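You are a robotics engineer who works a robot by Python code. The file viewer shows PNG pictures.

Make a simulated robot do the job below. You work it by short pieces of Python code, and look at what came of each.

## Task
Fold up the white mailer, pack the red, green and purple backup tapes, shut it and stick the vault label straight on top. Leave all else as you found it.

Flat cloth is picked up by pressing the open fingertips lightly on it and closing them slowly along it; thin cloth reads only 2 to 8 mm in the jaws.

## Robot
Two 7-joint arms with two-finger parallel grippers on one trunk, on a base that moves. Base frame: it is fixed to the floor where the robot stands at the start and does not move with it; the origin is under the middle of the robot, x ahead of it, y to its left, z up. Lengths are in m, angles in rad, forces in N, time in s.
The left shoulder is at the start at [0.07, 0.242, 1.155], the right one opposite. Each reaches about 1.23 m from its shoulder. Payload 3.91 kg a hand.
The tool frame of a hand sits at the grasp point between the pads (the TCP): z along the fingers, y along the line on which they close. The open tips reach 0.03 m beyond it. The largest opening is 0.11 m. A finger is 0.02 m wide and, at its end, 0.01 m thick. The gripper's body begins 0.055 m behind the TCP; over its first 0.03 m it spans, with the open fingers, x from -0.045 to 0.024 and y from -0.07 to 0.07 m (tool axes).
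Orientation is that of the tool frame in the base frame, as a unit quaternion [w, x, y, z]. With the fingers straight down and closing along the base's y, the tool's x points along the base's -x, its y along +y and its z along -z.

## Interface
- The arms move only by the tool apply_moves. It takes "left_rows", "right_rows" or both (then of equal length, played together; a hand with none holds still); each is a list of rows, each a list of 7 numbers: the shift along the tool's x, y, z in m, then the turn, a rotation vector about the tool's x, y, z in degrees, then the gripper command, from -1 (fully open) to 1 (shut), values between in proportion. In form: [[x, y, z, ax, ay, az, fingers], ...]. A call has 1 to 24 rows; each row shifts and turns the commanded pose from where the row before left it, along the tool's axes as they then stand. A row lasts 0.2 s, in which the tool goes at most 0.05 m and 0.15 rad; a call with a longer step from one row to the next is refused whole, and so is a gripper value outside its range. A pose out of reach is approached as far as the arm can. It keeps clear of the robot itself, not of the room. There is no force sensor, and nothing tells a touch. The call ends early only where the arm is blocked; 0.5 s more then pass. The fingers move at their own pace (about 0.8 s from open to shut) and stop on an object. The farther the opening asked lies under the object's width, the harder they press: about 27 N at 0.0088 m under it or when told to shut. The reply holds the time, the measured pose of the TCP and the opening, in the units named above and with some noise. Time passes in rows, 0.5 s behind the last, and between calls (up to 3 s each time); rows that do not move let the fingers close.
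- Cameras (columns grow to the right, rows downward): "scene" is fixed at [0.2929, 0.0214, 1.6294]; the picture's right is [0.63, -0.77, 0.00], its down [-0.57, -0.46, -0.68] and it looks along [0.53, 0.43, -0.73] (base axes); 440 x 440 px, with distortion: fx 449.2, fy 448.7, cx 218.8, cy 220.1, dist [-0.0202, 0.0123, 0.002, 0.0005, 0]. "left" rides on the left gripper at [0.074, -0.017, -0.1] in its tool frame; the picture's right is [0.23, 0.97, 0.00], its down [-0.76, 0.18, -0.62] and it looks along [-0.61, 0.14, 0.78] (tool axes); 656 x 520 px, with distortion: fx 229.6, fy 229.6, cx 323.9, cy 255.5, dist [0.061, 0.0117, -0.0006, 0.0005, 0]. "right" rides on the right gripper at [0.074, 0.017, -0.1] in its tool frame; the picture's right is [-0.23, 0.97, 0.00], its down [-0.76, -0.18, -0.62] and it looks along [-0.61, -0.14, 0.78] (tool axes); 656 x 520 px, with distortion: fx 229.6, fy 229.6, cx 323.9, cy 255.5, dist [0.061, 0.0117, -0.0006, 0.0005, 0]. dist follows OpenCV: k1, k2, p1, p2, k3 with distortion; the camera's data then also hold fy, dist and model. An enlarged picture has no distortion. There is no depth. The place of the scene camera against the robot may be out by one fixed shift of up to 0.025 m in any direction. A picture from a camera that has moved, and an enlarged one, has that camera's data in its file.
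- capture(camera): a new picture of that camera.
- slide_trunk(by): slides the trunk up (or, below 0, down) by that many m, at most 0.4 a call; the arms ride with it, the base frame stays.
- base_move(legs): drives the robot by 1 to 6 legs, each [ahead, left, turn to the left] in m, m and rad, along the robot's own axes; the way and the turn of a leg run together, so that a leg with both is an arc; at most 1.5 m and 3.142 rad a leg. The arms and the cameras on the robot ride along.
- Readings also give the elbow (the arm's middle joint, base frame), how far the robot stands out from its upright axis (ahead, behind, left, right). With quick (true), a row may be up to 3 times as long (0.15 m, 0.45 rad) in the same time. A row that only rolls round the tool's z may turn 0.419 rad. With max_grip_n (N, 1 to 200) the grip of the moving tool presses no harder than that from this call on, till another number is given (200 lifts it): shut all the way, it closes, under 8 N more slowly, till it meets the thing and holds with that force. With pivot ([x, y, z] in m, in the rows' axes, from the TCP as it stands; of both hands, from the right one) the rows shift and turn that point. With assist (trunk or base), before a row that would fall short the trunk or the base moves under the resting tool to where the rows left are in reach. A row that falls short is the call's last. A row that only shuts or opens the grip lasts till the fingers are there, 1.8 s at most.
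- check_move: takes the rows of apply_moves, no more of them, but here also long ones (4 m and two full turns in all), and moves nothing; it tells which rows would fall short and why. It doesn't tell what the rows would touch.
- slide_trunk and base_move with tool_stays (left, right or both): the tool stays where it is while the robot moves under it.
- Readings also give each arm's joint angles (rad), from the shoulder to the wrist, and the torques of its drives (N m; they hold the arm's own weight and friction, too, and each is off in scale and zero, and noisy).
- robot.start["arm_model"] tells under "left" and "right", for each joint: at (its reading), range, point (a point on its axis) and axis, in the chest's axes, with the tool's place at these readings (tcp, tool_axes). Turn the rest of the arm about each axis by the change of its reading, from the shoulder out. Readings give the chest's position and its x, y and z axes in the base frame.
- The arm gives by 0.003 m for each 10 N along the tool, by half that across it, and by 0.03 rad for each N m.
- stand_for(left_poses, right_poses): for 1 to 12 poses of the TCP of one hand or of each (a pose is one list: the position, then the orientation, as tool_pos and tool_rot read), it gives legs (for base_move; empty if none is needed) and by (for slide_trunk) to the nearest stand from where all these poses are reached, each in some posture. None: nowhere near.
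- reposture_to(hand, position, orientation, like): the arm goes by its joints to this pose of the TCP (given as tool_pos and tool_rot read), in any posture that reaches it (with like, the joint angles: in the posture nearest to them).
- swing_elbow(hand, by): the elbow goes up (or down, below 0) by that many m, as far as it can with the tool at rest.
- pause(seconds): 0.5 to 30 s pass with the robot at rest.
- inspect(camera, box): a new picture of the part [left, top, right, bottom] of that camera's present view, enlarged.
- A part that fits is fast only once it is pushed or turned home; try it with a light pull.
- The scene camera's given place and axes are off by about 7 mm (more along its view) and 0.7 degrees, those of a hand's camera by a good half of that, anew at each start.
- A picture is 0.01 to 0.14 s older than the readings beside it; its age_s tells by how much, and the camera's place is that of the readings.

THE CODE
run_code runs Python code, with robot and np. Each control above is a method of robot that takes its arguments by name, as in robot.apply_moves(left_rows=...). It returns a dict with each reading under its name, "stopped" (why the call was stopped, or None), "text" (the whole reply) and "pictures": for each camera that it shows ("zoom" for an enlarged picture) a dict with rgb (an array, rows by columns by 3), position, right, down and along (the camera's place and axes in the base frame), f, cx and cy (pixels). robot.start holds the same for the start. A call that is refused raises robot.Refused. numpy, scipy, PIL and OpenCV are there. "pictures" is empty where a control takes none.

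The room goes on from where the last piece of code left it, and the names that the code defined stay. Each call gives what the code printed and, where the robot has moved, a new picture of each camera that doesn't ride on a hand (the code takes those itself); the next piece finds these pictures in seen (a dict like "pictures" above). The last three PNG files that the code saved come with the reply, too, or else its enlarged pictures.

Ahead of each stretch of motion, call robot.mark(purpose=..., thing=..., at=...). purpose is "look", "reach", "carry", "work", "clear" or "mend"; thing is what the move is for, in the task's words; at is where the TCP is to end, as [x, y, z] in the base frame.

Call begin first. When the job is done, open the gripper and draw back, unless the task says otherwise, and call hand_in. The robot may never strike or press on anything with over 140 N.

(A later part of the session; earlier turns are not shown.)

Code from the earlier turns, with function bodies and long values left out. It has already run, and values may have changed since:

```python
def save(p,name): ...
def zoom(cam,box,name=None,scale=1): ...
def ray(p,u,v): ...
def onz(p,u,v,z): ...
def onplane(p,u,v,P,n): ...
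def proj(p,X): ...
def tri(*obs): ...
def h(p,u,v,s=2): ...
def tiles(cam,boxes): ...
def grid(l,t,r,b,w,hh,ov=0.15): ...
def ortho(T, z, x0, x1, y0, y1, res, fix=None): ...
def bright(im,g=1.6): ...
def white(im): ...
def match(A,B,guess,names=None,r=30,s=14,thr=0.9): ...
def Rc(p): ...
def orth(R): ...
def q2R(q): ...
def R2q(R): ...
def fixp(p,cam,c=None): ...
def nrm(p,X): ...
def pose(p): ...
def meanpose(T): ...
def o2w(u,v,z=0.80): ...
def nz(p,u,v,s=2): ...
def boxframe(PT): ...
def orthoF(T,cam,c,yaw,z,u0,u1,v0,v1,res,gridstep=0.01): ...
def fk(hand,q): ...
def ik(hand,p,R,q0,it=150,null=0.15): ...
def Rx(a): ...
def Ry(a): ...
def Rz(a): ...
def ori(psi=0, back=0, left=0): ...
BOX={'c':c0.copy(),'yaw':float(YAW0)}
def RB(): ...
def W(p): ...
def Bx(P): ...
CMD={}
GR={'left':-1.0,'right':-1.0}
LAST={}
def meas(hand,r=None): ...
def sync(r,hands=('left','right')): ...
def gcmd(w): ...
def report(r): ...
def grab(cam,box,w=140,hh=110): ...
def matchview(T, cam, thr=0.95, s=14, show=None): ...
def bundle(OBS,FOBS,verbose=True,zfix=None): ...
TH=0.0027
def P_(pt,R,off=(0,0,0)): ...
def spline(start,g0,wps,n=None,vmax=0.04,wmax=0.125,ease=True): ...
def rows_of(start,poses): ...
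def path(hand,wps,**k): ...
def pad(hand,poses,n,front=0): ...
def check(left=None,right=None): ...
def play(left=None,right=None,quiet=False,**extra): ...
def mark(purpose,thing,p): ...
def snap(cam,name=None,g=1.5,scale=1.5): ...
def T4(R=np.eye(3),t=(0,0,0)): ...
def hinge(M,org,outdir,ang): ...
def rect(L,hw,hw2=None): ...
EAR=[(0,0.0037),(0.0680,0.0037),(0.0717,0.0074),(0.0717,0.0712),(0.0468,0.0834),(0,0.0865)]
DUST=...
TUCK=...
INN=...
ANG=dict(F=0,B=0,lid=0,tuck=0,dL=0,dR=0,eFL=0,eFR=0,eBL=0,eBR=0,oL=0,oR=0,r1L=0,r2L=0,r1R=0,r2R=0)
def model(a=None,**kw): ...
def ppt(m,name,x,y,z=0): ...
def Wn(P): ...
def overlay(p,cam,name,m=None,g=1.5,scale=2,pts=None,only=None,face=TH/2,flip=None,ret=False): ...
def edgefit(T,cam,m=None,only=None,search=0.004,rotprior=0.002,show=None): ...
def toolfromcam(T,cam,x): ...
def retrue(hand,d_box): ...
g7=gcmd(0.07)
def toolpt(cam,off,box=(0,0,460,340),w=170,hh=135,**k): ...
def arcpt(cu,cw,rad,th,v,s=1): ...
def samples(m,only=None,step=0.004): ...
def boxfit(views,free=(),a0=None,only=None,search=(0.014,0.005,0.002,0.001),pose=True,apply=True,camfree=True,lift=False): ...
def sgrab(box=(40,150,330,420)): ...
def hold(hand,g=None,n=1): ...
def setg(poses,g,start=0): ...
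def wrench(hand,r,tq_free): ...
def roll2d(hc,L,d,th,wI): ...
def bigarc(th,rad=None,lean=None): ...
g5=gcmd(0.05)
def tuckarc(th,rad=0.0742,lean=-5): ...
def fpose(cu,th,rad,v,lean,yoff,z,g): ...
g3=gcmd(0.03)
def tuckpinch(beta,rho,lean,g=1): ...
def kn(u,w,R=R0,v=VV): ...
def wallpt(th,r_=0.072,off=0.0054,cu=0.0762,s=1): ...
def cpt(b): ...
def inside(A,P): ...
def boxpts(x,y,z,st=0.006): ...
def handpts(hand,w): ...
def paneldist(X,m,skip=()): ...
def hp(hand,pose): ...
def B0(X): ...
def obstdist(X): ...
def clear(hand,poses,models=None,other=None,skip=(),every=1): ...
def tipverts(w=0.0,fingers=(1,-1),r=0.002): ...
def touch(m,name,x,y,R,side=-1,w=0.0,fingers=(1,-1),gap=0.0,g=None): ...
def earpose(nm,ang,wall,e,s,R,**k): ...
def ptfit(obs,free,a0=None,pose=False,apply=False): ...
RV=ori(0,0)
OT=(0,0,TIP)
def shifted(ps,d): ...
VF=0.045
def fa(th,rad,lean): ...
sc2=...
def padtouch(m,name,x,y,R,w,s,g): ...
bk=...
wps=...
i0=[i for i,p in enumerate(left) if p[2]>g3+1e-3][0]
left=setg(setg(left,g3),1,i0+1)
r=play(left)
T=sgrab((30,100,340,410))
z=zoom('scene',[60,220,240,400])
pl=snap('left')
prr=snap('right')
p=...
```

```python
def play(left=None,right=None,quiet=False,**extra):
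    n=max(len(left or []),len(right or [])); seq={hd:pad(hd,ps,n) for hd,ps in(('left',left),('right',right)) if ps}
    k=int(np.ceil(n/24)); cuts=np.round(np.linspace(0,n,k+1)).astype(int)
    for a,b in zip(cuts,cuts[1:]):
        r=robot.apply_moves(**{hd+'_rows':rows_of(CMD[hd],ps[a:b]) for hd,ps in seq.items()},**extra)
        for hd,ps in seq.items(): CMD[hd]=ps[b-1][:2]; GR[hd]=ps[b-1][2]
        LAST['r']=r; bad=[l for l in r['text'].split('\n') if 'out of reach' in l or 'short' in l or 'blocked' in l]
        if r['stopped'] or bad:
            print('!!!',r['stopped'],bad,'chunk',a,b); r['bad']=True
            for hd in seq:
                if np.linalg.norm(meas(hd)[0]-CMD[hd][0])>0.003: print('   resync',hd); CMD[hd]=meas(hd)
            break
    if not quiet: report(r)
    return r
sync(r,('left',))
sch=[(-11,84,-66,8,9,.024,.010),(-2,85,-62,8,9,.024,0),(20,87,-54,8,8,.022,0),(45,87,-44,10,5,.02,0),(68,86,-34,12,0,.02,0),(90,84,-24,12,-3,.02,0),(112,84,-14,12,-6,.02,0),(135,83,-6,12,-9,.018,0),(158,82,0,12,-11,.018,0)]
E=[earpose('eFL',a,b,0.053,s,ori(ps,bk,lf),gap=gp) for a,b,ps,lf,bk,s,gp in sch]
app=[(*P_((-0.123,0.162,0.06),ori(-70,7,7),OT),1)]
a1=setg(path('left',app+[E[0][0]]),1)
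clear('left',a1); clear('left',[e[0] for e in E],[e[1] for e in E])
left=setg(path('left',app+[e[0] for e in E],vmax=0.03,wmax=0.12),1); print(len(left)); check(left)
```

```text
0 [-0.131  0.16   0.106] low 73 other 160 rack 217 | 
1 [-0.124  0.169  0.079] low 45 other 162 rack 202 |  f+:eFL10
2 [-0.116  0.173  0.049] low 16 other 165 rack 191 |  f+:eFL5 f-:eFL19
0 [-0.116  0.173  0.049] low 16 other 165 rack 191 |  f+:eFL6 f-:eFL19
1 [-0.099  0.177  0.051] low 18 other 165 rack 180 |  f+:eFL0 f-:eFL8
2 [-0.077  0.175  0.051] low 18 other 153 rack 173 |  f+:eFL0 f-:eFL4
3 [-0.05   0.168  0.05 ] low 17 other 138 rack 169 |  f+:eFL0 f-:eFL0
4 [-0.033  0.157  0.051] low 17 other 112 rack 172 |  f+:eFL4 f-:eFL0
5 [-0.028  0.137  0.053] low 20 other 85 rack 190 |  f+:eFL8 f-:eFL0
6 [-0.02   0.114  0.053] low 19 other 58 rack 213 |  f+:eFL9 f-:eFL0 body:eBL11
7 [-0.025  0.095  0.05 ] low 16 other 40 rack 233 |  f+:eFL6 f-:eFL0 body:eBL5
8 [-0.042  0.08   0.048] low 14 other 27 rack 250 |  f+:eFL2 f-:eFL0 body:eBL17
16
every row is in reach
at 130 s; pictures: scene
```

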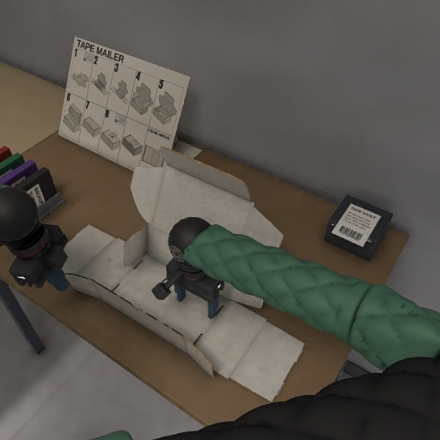

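```python
sch=[(-11,84,-66,8,9,.024,.010),(-2,85,-62,8,9,.024,0),(20,87,-54,8,8,.022,0),(45,87,-44,10,5,.022,0),(68,86,-34,11,0,.023,0),(90,84,-24,11,-3,.025,0),(112,84,-14,11,-6,.026,0),(135,83,-6,11,-9,.025,0),(158,81,0,11,-11,.023,0)]
E=[earpose('eFL',a,b,0.053,s,ori(ps,bk,lf),gap=gp) for a,b,ps,lf,bk,s,gp in sch]
left=setg(path('left',app+[e[0] for e in E],vmax=0.03,wmax=0.12),1)
mark('work','white mailer (left front ear)',left[-1][0])
r=play(left); print(r['left_joint torques'])
m=E[-1][1]
z=zoom('scene',[60,220,200,360]); overlay(z,'scene','a.png',m=m)
pl=snap('left'); overlay(pl,'left','b.png',m=m)
prr=snap('right'); overlay(prr,'right','c.png',m=m)
```

```text
left box [-0.0437  0.0818  0.0533] err mm [-0.9  1.7 -0. ] rot [0.1 0.2 0.3] w 0.0 q [ 0.74  0.75 -1.2   2.13  1.18 -1.54  1.26] elb [-0.19  0.58  0.22]
right box [ 0.0211 -0.068   0.0347] err mm [1.5 0.4 9. ] rot [-0.  -0.1 -0.4] w 0.07 q [ 1.28  0.63 -1.82  2.01  1.15 -1.3   1.43] elb [-0.08 -0.54  0.38]
[34.5, 14.09, 10.14, 10.95, 0.65, -0.21, -0.37]
at 134 s; pictures: scene, a.png, b.png, c.png
```

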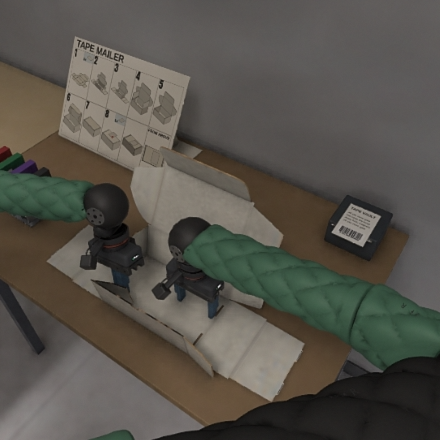

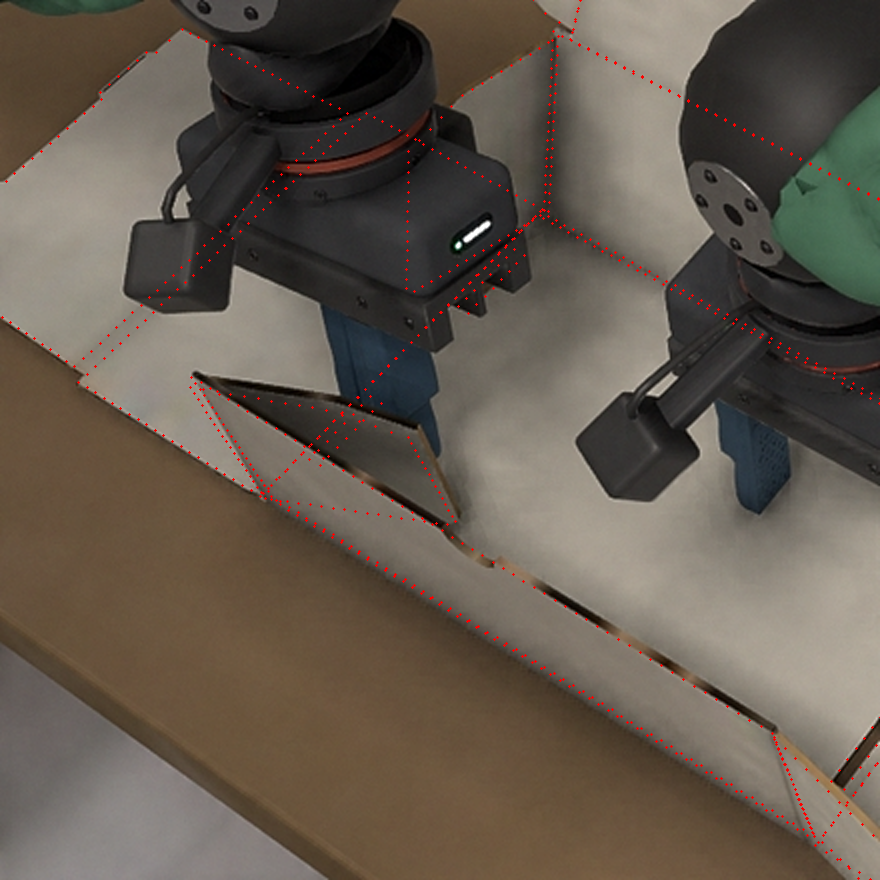

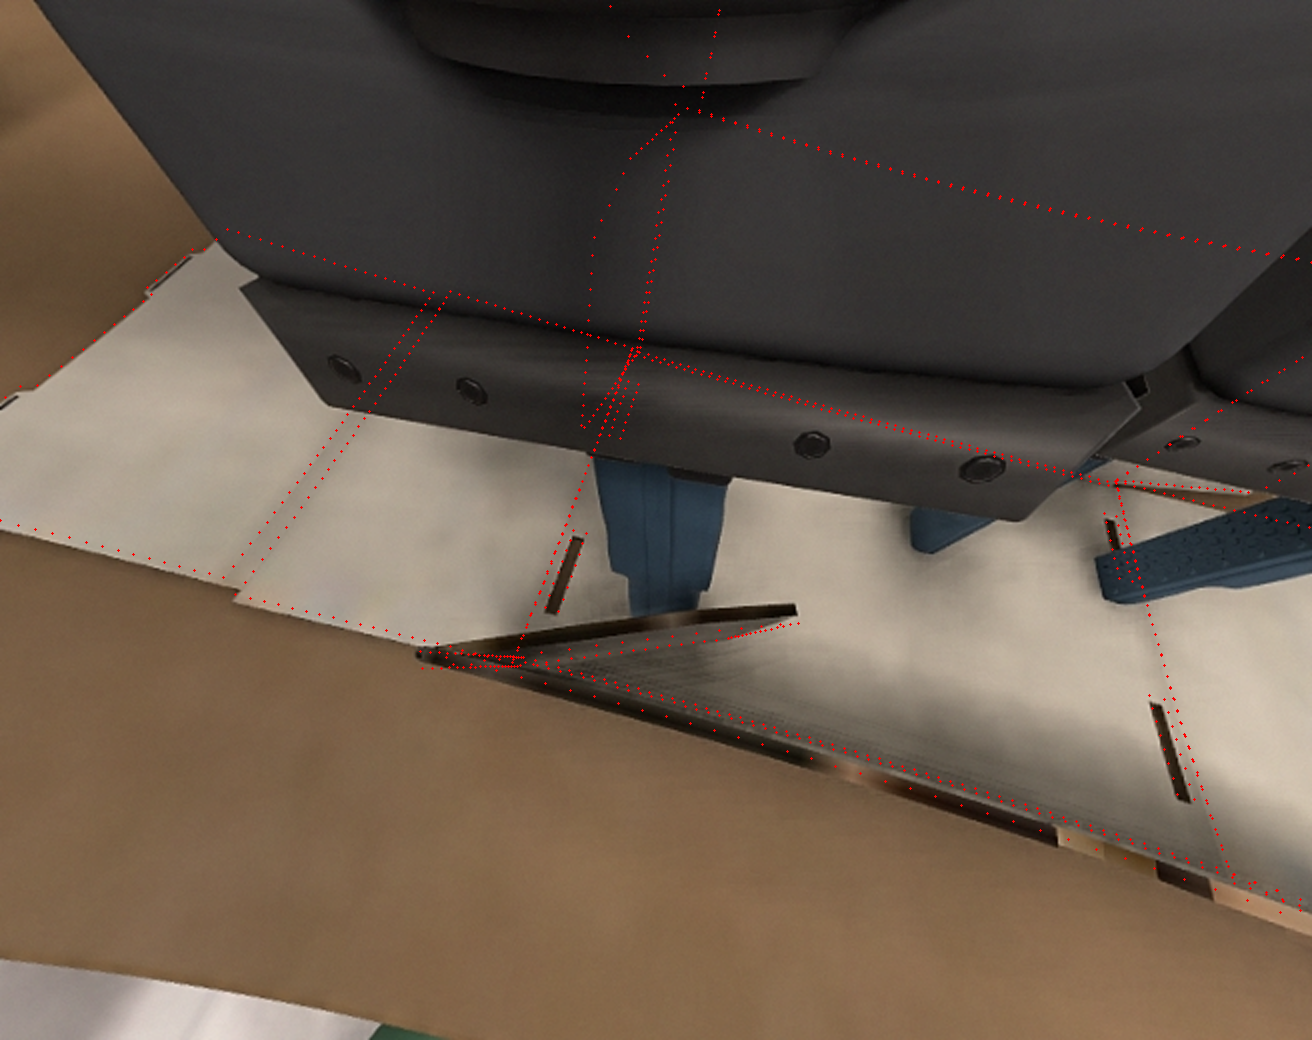

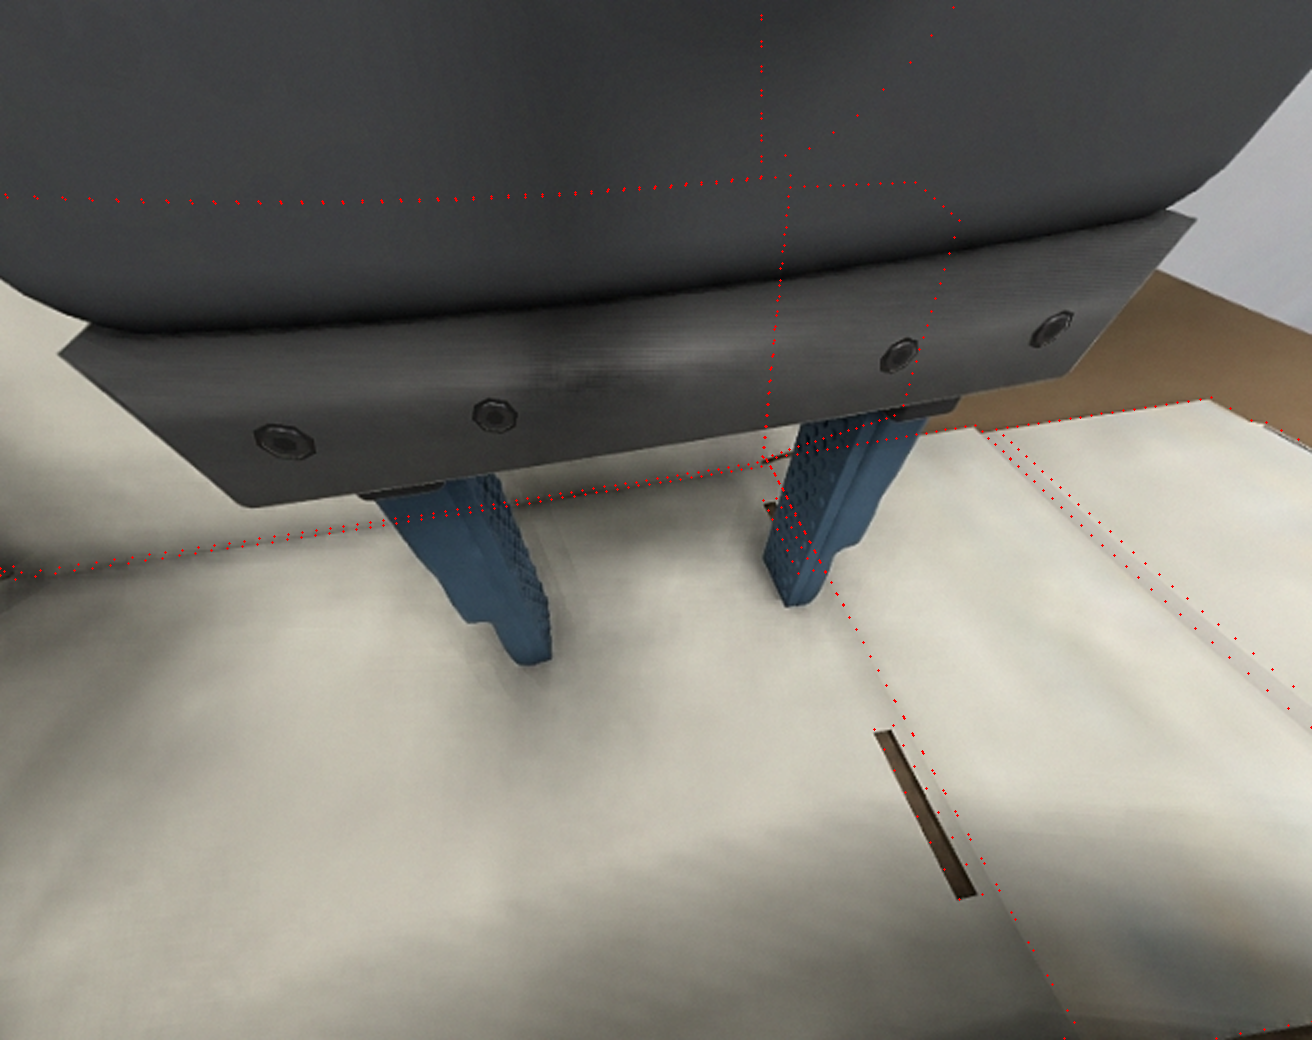

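```python
import inspect as _i
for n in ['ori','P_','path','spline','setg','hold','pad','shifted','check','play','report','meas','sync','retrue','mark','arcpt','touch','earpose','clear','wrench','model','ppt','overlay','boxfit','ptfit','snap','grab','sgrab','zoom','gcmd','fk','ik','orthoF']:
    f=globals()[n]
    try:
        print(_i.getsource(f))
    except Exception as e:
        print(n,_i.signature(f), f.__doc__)
print(ANG,BOX,CMD,GR)
```

```text
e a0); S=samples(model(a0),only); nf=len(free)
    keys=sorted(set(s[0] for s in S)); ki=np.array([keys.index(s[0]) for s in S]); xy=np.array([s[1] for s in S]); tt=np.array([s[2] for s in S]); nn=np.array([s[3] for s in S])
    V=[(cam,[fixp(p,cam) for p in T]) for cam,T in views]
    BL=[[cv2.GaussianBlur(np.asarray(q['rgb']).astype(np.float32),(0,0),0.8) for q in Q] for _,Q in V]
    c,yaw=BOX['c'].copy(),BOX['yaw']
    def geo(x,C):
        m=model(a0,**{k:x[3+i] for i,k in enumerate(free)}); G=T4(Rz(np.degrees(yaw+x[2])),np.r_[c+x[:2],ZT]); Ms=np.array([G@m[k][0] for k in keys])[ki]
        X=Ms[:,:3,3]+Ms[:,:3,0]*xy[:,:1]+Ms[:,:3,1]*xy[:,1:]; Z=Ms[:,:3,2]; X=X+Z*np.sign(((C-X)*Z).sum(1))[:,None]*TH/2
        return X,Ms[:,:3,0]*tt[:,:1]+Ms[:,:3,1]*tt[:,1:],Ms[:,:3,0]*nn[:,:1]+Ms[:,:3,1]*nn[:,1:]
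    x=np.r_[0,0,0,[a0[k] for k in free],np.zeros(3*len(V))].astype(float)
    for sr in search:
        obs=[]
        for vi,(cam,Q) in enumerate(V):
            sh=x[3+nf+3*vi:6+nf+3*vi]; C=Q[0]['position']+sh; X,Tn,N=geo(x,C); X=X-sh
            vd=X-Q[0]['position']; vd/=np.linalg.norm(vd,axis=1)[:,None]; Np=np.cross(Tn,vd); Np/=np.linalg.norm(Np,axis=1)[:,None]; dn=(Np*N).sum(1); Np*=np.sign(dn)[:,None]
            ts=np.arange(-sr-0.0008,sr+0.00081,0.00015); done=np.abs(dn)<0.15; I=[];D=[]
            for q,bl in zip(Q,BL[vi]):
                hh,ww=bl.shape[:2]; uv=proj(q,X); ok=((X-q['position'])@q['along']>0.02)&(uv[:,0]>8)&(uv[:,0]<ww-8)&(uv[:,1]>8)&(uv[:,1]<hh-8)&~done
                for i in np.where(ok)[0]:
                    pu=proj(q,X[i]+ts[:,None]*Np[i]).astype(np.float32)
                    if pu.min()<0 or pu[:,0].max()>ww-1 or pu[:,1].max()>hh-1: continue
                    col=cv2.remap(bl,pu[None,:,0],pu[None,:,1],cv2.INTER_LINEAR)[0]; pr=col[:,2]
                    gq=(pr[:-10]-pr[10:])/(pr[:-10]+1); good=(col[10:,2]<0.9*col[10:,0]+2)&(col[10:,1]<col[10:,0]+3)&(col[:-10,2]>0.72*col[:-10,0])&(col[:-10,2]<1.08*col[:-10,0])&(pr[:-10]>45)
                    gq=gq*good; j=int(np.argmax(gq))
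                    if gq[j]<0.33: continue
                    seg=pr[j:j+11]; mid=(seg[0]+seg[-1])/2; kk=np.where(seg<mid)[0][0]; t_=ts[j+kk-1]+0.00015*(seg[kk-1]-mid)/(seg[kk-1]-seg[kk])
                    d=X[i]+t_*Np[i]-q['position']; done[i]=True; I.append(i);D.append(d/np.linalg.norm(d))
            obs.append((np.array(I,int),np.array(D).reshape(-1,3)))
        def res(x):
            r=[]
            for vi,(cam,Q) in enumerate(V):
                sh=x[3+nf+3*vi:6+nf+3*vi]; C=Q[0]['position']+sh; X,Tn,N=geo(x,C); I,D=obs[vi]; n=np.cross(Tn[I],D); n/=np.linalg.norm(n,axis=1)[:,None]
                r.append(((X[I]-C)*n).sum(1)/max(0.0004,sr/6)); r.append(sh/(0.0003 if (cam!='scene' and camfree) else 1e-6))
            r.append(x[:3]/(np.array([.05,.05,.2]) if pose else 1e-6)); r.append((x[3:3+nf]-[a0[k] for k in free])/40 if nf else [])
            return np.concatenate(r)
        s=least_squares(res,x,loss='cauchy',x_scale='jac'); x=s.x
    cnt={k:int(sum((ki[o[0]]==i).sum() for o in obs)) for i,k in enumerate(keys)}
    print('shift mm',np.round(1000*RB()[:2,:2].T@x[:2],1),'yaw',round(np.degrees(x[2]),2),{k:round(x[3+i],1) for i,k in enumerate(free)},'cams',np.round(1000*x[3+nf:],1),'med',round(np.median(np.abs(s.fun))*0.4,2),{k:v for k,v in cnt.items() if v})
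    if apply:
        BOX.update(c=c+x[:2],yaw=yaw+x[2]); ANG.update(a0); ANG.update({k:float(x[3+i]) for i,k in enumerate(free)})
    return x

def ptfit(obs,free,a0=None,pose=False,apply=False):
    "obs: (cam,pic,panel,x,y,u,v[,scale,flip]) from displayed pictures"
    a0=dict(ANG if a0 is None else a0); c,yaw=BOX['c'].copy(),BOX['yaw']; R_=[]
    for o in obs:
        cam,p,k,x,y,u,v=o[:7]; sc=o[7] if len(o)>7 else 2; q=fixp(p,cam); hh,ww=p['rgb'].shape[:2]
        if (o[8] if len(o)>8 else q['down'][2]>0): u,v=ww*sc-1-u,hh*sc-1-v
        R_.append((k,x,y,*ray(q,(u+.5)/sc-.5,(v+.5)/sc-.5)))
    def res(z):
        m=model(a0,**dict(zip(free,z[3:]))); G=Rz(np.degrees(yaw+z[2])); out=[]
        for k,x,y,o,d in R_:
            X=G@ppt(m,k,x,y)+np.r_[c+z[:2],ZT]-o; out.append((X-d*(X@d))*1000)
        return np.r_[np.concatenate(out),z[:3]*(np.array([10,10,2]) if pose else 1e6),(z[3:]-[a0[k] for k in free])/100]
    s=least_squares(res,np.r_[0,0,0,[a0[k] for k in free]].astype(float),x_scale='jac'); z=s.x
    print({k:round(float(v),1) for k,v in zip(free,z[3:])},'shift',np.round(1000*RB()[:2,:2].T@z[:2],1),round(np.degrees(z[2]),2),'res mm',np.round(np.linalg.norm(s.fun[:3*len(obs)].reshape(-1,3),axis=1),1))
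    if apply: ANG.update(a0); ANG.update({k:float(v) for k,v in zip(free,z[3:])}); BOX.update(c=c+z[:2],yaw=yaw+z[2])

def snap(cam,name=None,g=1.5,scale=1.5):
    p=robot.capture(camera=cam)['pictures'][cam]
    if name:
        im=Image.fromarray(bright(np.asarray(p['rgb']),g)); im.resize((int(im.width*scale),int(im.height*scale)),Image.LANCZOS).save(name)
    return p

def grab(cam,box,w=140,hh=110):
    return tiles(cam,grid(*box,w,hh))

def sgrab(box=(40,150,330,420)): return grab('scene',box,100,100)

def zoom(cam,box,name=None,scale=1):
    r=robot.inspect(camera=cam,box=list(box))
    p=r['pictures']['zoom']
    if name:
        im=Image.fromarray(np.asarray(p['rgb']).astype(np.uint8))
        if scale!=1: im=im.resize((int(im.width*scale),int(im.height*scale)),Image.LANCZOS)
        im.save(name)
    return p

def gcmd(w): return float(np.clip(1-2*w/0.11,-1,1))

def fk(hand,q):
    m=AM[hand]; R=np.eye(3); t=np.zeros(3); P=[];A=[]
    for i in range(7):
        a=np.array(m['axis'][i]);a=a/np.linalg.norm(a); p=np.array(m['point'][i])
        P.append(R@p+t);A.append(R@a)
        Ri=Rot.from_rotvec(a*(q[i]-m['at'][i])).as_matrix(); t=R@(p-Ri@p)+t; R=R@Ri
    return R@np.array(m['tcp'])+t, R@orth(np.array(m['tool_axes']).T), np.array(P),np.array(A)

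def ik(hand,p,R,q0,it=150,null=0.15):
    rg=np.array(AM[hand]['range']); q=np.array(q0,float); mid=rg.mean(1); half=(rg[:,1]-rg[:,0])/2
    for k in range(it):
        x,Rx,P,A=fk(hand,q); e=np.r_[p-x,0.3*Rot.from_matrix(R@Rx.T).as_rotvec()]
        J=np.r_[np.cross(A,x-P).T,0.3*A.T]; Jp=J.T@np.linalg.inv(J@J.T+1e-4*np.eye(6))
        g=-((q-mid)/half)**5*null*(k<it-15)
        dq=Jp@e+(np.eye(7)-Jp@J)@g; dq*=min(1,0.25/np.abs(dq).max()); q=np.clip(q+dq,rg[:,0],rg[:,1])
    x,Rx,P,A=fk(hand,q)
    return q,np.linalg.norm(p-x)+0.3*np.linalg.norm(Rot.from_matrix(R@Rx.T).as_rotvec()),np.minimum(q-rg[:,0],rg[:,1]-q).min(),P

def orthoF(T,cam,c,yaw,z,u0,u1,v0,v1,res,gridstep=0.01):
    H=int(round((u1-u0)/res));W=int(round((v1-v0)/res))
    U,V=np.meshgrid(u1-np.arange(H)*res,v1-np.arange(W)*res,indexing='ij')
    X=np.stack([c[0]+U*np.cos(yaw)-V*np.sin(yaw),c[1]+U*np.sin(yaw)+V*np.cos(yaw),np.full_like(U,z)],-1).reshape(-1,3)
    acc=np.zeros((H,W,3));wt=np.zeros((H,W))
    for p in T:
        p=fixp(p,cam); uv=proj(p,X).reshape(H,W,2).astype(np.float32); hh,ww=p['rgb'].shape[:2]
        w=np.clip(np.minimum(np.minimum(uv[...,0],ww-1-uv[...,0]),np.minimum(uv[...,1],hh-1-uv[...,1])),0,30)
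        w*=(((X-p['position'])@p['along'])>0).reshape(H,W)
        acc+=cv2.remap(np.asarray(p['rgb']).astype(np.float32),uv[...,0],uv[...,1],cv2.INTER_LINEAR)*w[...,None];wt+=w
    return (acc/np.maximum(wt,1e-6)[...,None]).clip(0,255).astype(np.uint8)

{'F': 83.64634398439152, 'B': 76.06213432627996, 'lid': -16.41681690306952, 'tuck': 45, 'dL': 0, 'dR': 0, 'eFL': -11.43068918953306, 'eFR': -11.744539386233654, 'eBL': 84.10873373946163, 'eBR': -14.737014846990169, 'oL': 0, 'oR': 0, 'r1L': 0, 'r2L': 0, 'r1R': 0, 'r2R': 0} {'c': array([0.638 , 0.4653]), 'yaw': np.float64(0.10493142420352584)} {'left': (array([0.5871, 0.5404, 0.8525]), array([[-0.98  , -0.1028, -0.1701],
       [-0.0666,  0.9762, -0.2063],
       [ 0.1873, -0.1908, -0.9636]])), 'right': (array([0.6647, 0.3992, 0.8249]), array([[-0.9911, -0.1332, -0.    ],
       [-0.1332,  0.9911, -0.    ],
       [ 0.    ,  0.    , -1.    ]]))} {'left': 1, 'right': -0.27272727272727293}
at 134 s; pictures: none, as the robot has not moved
```

```python
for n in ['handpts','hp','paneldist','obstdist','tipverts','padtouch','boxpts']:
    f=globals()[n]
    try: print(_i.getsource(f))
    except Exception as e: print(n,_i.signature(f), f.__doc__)
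print(EAR,DUST,TUCK,INN)
print(sc2)
for e_ in E: print(np.round(Bx(e_[0]),4), np.round(RB().T@e_[1][:,2],2))
p=snap('scene'); overlay(p,'scene','s.png',m=model(eFL=157),scale=2,flip=False)
p=snap('left'); overlay(p,'left','l.png',m=model(eFL=157),scale=1.5)
p=snap('right'); overlay(p,'right','r.png',m=model(eFL=157),scale=1.5)
```

```text
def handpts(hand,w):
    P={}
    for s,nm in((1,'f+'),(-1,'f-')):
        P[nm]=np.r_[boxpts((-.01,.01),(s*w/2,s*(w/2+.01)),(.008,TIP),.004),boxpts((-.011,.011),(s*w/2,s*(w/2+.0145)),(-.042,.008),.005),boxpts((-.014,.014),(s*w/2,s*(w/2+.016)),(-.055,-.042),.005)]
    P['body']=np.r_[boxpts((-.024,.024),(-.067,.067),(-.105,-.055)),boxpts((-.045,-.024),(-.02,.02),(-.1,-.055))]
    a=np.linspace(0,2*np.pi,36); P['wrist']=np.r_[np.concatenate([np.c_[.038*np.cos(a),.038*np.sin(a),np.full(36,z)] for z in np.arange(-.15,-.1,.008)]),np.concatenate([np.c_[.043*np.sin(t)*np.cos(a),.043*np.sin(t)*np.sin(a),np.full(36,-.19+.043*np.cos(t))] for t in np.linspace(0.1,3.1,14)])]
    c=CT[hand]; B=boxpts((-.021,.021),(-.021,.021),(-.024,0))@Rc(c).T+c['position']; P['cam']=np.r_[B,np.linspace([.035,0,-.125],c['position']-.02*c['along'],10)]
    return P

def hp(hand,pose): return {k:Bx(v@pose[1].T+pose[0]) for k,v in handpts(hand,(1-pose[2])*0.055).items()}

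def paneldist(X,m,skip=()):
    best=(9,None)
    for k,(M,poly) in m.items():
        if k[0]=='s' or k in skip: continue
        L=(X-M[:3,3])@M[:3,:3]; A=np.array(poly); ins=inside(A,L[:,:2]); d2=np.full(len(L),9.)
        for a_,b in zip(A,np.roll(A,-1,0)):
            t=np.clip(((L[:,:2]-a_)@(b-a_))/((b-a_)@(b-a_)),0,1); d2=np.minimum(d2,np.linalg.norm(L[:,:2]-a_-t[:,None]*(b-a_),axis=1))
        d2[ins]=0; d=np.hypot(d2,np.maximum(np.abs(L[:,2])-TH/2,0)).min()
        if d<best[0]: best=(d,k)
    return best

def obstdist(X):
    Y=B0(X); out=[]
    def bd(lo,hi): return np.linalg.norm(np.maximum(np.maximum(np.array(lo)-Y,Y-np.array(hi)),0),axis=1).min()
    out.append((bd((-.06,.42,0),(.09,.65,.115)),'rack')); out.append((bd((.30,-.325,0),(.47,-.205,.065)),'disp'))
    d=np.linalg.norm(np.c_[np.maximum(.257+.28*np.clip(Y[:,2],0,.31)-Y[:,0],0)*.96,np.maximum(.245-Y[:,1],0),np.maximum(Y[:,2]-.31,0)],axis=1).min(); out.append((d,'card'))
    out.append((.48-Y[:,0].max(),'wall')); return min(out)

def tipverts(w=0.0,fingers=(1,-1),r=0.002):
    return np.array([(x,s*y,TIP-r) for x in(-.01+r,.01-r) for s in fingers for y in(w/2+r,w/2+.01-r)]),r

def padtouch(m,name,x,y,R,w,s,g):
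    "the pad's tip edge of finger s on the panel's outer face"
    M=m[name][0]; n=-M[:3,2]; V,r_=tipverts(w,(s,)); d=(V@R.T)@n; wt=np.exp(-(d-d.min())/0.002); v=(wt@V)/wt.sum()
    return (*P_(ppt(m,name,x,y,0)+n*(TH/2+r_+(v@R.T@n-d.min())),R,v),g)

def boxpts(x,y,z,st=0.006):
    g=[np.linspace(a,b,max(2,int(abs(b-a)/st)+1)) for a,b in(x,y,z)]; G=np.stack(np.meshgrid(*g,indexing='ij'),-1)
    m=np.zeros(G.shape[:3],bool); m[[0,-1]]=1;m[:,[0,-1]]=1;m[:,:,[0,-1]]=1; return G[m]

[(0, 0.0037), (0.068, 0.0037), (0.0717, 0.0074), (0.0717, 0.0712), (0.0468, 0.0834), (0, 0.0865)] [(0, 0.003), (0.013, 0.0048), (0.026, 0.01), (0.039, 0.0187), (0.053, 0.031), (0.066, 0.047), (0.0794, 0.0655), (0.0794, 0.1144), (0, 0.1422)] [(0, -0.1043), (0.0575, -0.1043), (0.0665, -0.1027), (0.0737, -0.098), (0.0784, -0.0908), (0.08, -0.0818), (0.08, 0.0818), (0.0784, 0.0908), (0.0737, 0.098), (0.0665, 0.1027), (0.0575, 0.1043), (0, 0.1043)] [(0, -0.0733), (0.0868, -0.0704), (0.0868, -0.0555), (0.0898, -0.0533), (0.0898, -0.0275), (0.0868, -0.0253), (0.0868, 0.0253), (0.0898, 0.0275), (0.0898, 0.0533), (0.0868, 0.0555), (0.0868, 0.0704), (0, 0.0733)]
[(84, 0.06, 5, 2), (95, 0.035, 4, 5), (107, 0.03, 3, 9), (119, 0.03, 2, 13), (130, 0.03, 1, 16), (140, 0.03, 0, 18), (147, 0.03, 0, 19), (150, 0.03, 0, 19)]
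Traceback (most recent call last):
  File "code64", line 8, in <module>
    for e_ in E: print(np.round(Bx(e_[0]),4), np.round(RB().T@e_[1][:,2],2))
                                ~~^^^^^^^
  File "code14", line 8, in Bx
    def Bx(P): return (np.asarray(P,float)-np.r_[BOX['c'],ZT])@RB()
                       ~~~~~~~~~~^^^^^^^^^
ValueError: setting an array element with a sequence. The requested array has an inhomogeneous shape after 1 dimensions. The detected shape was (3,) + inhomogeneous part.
at 134 s; pictures: none, as the robot has not moved
```

```python
for e_,m_ in E: print(np.round(Bx(e_[0]),4), np.round(RB().T@e_[1][:,2],2),e_[2])
p=snap('scene'); overlay(p,'scene','s.png',m=model(eFL=157),scale=2,flip=False)
p=snap('left'); overlay(p,'left','l.png',m=model(eFL=157),scale=1.5)
p=snap('right'); overlay(p,'right','r.png',m=model(eFL=157),scale=1.5)
import linecache
ks=sorted([k for k in linecache.cache if k.startswith('code')],key=lambda s:int(s[4:])); print(ks[-8:])
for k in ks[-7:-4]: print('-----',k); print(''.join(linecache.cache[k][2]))
```

```text
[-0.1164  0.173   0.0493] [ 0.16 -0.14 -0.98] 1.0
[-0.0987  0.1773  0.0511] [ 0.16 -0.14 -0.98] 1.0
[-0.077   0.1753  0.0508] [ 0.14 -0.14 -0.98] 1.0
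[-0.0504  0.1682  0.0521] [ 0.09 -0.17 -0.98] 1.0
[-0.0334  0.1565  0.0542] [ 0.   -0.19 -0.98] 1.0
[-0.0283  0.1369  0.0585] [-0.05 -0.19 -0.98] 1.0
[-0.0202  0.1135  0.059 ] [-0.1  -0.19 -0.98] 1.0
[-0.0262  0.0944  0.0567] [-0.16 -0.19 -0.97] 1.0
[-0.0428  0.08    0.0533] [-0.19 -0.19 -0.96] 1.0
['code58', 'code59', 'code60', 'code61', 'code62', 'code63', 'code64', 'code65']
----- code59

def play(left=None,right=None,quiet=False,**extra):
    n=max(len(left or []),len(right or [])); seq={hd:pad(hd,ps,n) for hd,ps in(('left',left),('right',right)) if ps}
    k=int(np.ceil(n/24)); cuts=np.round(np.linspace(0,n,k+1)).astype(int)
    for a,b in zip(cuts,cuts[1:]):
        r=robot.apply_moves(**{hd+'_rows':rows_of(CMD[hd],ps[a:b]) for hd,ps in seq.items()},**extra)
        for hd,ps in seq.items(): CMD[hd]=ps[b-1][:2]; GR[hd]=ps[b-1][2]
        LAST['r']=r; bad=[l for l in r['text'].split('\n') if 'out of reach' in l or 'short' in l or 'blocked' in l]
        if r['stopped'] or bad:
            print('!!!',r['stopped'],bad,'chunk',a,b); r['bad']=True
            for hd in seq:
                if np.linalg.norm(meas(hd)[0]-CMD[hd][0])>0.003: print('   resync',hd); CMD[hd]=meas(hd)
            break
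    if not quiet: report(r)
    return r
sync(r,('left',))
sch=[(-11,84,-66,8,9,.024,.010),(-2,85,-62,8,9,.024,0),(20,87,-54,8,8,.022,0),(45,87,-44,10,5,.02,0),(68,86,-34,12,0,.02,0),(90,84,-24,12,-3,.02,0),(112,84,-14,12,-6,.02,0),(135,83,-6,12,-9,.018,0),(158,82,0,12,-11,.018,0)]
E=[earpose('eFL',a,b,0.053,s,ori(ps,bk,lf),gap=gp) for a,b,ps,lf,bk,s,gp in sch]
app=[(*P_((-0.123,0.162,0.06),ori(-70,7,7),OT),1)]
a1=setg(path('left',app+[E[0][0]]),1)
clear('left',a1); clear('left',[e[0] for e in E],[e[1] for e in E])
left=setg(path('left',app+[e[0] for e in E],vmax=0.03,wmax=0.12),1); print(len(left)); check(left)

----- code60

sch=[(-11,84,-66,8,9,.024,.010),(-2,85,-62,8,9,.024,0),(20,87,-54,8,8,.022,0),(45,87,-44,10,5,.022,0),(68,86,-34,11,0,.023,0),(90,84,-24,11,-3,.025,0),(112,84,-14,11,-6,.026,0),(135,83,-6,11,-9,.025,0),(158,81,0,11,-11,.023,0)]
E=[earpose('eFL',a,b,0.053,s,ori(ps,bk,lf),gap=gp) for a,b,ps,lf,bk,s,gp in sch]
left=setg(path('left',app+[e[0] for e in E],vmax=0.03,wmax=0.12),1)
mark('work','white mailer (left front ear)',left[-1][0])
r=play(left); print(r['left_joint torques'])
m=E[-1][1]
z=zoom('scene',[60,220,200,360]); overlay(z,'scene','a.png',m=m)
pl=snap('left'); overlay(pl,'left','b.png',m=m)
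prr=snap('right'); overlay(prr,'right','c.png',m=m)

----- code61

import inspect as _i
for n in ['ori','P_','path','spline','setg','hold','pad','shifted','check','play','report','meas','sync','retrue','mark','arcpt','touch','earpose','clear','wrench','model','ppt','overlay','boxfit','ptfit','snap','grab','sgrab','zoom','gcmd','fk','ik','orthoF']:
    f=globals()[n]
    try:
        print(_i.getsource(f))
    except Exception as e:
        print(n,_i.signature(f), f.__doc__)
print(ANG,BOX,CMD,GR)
at 134 s; pictures: s.png, l.png, r.png
```

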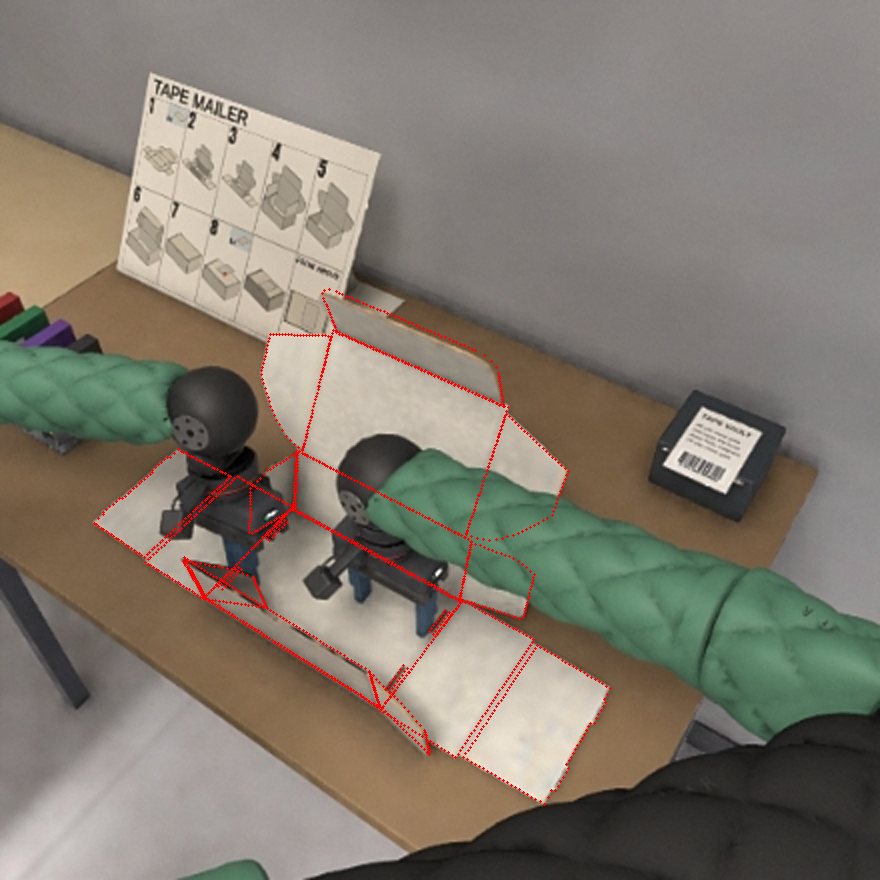

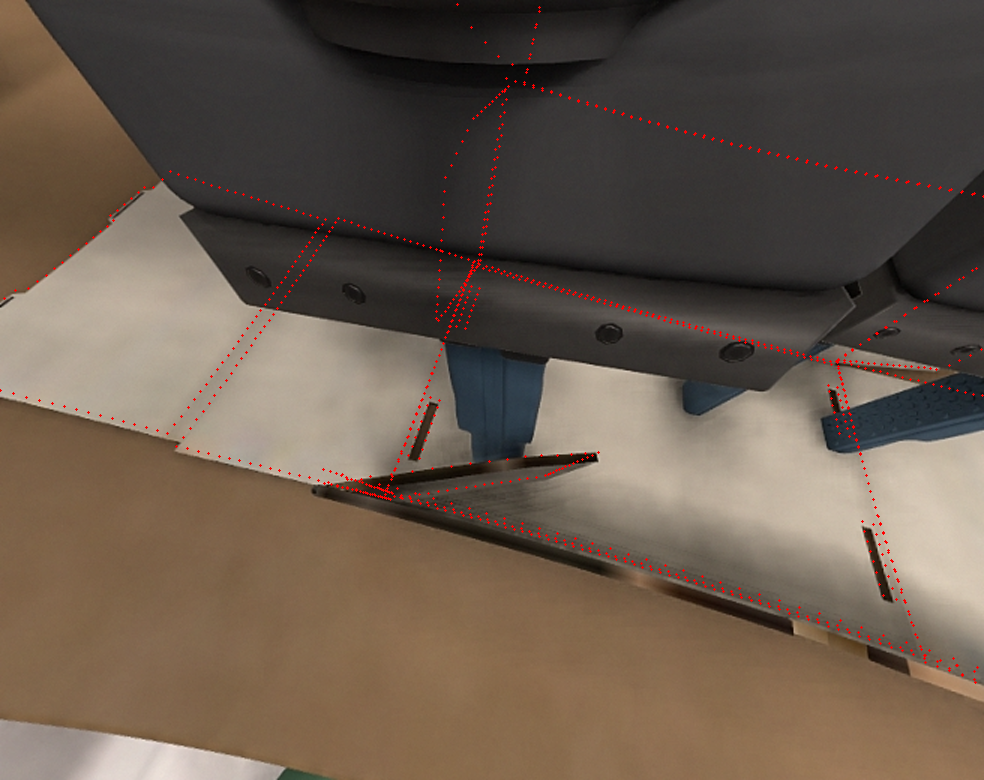

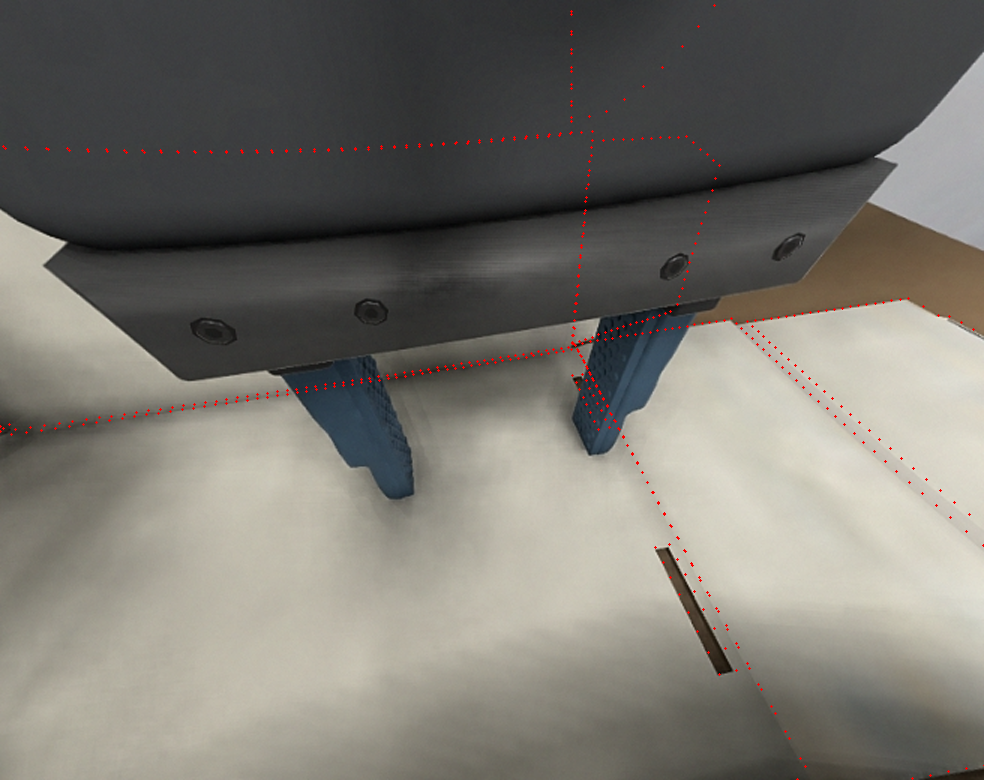

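```python
EB=[earpose('eFL',a,83,0.053,s,ori(ps,bk,lf),gap=gp) for a,ps,lf,bk,s,gp in((135,0,11,-9,.025,0),(112,0,10,-6,.028,0),(92,0,8,-3,.034,0),(78,0,6,-1,.052,0.002))]
HU,HV=0.025,0.068
l1=setg(path('left',[e[0] for e in EB]+[(*P_((-0.018,0.143,0.10),ori(0,0,3),OT),1)],vmax=0.03),1)
wp=[e[0] for e in EB]+[(*P_((-0.020,0.143,0.095),ori(0,0,3),OT),1),(*P_((-0.005,0.11,0.116),ori(0,0,1),OT),g5),(*P_((0.018,0.070,0.092),RV,OT),g5),(*P_((HU,HV,0.03),RV,OT),g5)]
left=path('left',wp,vmax=0.032)
i0=next(i for i,ps in enumerate(left) if Bx(ps[0]+ps[1]@np.array(OT))[2]>0.085)
left=[(p,R,1 if i<i0 else g5) for i,(p,R,g) in enumerate(left)]
left+=[(*P_((HU,HV,w_),RV,OT),g5) for w_ in(0.016,0.006,-0.002,TH-0.009)]
m=model(eFL=86)
clear('left',left,m); check(left)
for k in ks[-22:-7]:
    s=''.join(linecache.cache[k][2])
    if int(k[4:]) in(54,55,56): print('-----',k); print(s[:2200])
```

```text
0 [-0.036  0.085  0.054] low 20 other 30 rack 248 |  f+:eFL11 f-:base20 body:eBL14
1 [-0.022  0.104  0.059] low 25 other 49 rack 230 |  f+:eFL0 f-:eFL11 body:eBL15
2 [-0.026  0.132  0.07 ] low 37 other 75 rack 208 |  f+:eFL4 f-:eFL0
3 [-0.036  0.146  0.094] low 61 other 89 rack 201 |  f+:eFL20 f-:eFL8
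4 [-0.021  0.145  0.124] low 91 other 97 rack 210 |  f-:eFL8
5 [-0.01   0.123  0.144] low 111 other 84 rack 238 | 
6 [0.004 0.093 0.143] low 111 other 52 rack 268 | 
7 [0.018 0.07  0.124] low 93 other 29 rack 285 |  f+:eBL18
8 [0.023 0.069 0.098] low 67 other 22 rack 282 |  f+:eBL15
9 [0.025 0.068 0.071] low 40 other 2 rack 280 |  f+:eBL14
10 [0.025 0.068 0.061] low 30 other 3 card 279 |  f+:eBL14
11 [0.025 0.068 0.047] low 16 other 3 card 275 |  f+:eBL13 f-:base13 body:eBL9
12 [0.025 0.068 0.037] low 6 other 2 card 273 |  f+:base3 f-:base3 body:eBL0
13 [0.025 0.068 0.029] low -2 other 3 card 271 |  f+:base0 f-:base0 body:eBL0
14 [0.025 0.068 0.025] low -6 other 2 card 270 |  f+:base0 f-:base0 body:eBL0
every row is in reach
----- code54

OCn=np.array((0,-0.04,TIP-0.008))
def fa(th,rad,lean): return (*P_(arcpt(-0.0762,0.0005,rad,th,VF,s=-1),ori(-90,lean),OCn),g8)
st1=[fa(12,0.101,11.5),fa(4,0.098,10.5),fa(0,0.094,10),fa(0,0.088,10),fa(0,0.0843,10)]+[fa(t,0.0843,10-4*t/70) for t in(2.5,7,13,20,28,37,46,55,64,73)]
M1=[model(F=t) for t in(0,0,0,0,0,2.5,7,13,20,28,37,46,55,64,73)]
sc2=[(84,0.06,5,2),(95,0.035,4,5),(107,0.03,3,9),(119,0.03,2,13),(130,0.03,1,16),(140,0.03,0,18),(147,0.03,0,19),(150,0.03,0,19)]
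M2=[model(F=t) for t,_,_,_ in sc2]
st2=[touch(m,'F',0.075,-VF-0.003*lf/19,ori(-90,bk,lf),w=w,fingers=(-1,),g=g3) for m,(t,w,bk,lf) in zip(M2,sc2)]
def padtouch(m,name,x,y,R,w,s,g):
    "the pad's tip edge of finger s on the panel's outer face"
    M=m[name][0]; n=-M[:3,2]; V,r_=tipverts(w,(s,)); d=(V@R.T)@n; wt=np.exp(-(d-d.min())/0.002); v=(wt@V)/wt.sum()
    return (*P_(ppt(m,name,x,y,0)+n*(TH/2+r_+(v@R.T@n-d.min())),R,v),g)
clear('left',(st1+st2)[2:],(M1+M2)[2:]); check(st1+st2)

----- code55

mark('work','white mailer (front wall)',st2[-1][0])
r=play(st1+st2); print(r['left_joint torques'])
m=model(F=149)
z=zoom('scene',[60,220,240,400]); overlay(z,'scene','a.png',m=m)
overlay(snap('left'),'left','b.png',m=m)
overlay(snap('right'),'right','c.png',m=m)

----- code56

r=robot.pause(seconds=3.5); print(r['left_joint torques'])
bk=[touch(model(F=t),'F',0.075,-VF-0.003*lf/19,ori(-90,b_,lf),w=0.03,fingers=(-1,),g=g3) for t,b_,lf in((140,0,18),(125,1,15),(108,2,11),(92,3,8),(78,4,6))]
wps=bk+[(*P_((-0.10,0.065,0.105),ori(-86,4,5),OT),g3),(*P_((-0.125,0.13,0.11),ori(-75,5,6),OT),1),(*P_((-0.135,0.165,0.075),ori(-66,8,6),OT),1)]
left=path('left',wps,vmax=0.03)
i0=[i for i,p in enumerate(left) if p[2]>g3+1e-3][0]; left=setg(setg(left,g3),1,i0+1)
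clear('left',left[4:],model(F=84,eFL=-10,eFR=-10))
at 134 s; pictures: scene
```

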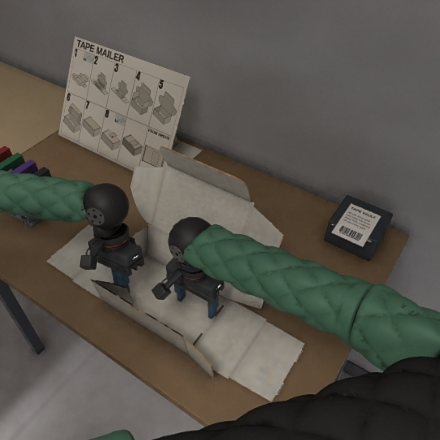

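```python
HU,HV=0.025,0.076; g4=gcmd(0.04)
wp=[e[0] for e in EB[:3]]+[EB[3][0],(*P_((-0.020,0.146,0.092),ori(0,0,3),OT),1),(*P_((-0.005,0.113,0.116),ori(0,0,1),OT),g4),(*P_((0.018,HV+0.001,0.092),RV,OT),g4),(*P_((HU,HV,0.03),RV,OT),g4)]
left=path('left',wp,vmax=0.024)
i0=next(i for i,ps in enumerate(left) if Bx(ps[0]+ps[1]@np.array(OT))[2]>0.09)
left=[(p,R,1 if i<i0 else g4) for i,(p,R,g) in enumerate(left)]
left+=[(*P_((HU,HV,w_),RV,OT),g4) for w_ in(0.015,0.006,-0.002,TH-0.009)]
m=model(eFL=86,B=85)
clear('left',left,m,every=2)
schR=[(-15,85,38,-14,.026,.012),(-6,85,38,-12,.026,0),(15,85,38,-7,.024,0),(40,86,37,-1,.022,0),(65,85,34,6,.021,0),(90,84,29,12,.020,0),(112,83,24,17,.020,0),(135,82,18,21,.018,0),(156,81,15,23,.018,0)]
ER_=[earpose('eBR',a,b,0.056,s,ori(90,bk,-lf),gap=gp) for a,b,lf,bk,s,gp in schR]
for e_ in ER_: print(np.round(Bx(e_[0][0]+e_[0][1]@np.array(OT)),3))
appR=[(*P_((0.021,-0.075,0.02),ori(0,0,-2),OT),g7),(*P_((0.02,-0.15,0.035),ori(25,0,-14),OT),1),(*P_((0.05,-0.22,0.04),ori(65,-6,-30),OT),1),(*P_((0.10,-0.215,0.033),ori(86,-12,-37),OT),1)]
right=setg(path('right',appR+[ER_[0][0]],vmax=0.035),1,2)
right=[(p,R,g7 if i<2 else 1) for i,(p,R,g) in enumerate(right)]
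clear('right',right,m,other=[left[-1]])
clear('right',[e[0] for e in ER_],[e[1] for e in ER_],other=[left[-1]])
check(None,right+[e[0] for e in ER_])
```

```text
0 [-0.038  0.083  0.054] low 20 other 29 rack 249 |  f+:eFL13 f-:base20 body:eFL14
2 [-0.019  0.115  0.062] low 28 other 59 rack 221 |  f+:eFL0 f-:eFL2
4 [-0.037  0.145  0.086] low 54 other 88 rack 200 |  f+:eFL19 f-:eFL7
6 [-0.019  0.147  0.125] low 92 other 99 rack 208 |  f-:eFL9
8 [-0.004  0.112  0.147] low 115 other 71 rack 251 | 
10 [0.017 0.077 0.125] low 94 other 36 rack 279 |  f+:eBL17
12 [0.024 0.076 0.087] low 56 other 15 rack 273 |  f+:eBL10
14 [0.025 0.076 0.061] low 30 other 10 rack 272 |  f+:eBL10
16 [0.025 0.076 0.037] low 6 other 9 card 270 |  f+:base3 f-:base3 body:eBL4
18 [0.025 0.076 0.025] low -6 other 9 card 267 |  f+:base0 f-:base0 body:eBL0
[ 0.115 -0.162  0.024]
[ 0.095 -0.17   0.024]
[ 0.075 -0.176  0.02 ]
[ 0.052 -0.168  0.019]
[ 0.035 -0.151  0.021]
[ 0.025 -0.128  0.022]
[ 0.023 -0.107  0.022]
[ 0.031 -0.087  0.019]
[ 0.047 -0.074  0.017]
0 [ 0.02  -0.07   0.035] low 3 other 12 disp 286 |  f+:base2 f-:base1 body:B17
1 [ 0.021 -0.078  0.052] low 19 other 22 disp 283 |  f-:oR17
2 [ 0.021 -0.096  0.058] low 26 other 40 disp 276 | 
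3 [ 0.02  -0.117  0.062] low 29 other 64 disp 268 | 
4 [ 0.02  -0.139  0.064] low 31 other 89 disp 261 | 
5 [ 0.02  -0.158  0.065] low 31 other 111 disp 254 | 
6 [ 0.022 -0.173  0.066] low 31 other 130 disp 247 | 
7 [ 0.025 -0.188  0.066] low 32 other 151 disp 239 | 
8 [ 0.029 -0.203  0.066] low 32 other 172 disp 231 | 
9 [ 0.034 -0.217  0.066] low 32 other 192 disp 221 | 
10 [ 0.04  -0.227  0.067] low 32 other 210 disp 212 | 
11 [ 0.048 -0.234  0.067] low 32 other 218 disp 202 | 
12 [ 0.057 -0.236  0.067] low 32 other 220 disp 191 | 
13 [ 0.072 -0.236  0.065] low 31 other 221 disp 175 | 
14 [ 0.089 -0.236  0.062] low 28 other 223 disp 157 | 
15 [ 0.104 -0.234  0.058] low 25 other 224 disp 139 | 
16 [ 0.114 -0.219  0.054] low 21 other 212 disp 125 |  f+:eBR7 f-:eBR10
17 [ 0.121 -0.19   0.05 ] low 17 other 188 disp 116 |  f+:eBR5 f-:eBR17
18 [ 0.123 -0.18   0.048] low 16 other 180 disp 113 |  f+:eBR8 body:dR18
0 [ 0.123 -0.18   0.048] low 16 other 180 disp 113 |  f+:eBR8 body:dR18
1 [ 0.102 -0.189  0.048] low 16 other 182 disp 137 |  f+:eBR0 f-:eBR10 body:dR18
2 [ 0.079 -0.195  0.044] low 12 other 186 disp 166 |  f+:eBR0 f-:eBR9
3 [ 0.053 -0.187  0.044] low 13 other 177 disp 200 |  f+:eBR0 f-:eBR6
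4 [ 0.032 -0.168  0.047] low 14 other 160 disp 229 |  f+:eBR0 f-:eBR3
5 [ 0.018 -0.143  0.048] low 15 other 136 disp 251 |  f+:eBR0 f-:eBR0
6 [ 0.014 -0.119  0.049] low 15 other 107 disp 267 |  f+:eBR1 f-:eBR0 body:F16
7 [ 0.02  -0.096  0.046] low 12 other 77 disp 272 |  f+:eBR4 f-:eBR0 body:F14
8 [ 0.035 -0.081  0.045] low 10 other 58 disp 267 |  f+:eBR6 f-:eBR0
every row is in reach
at 134 s; pictures: scene
```

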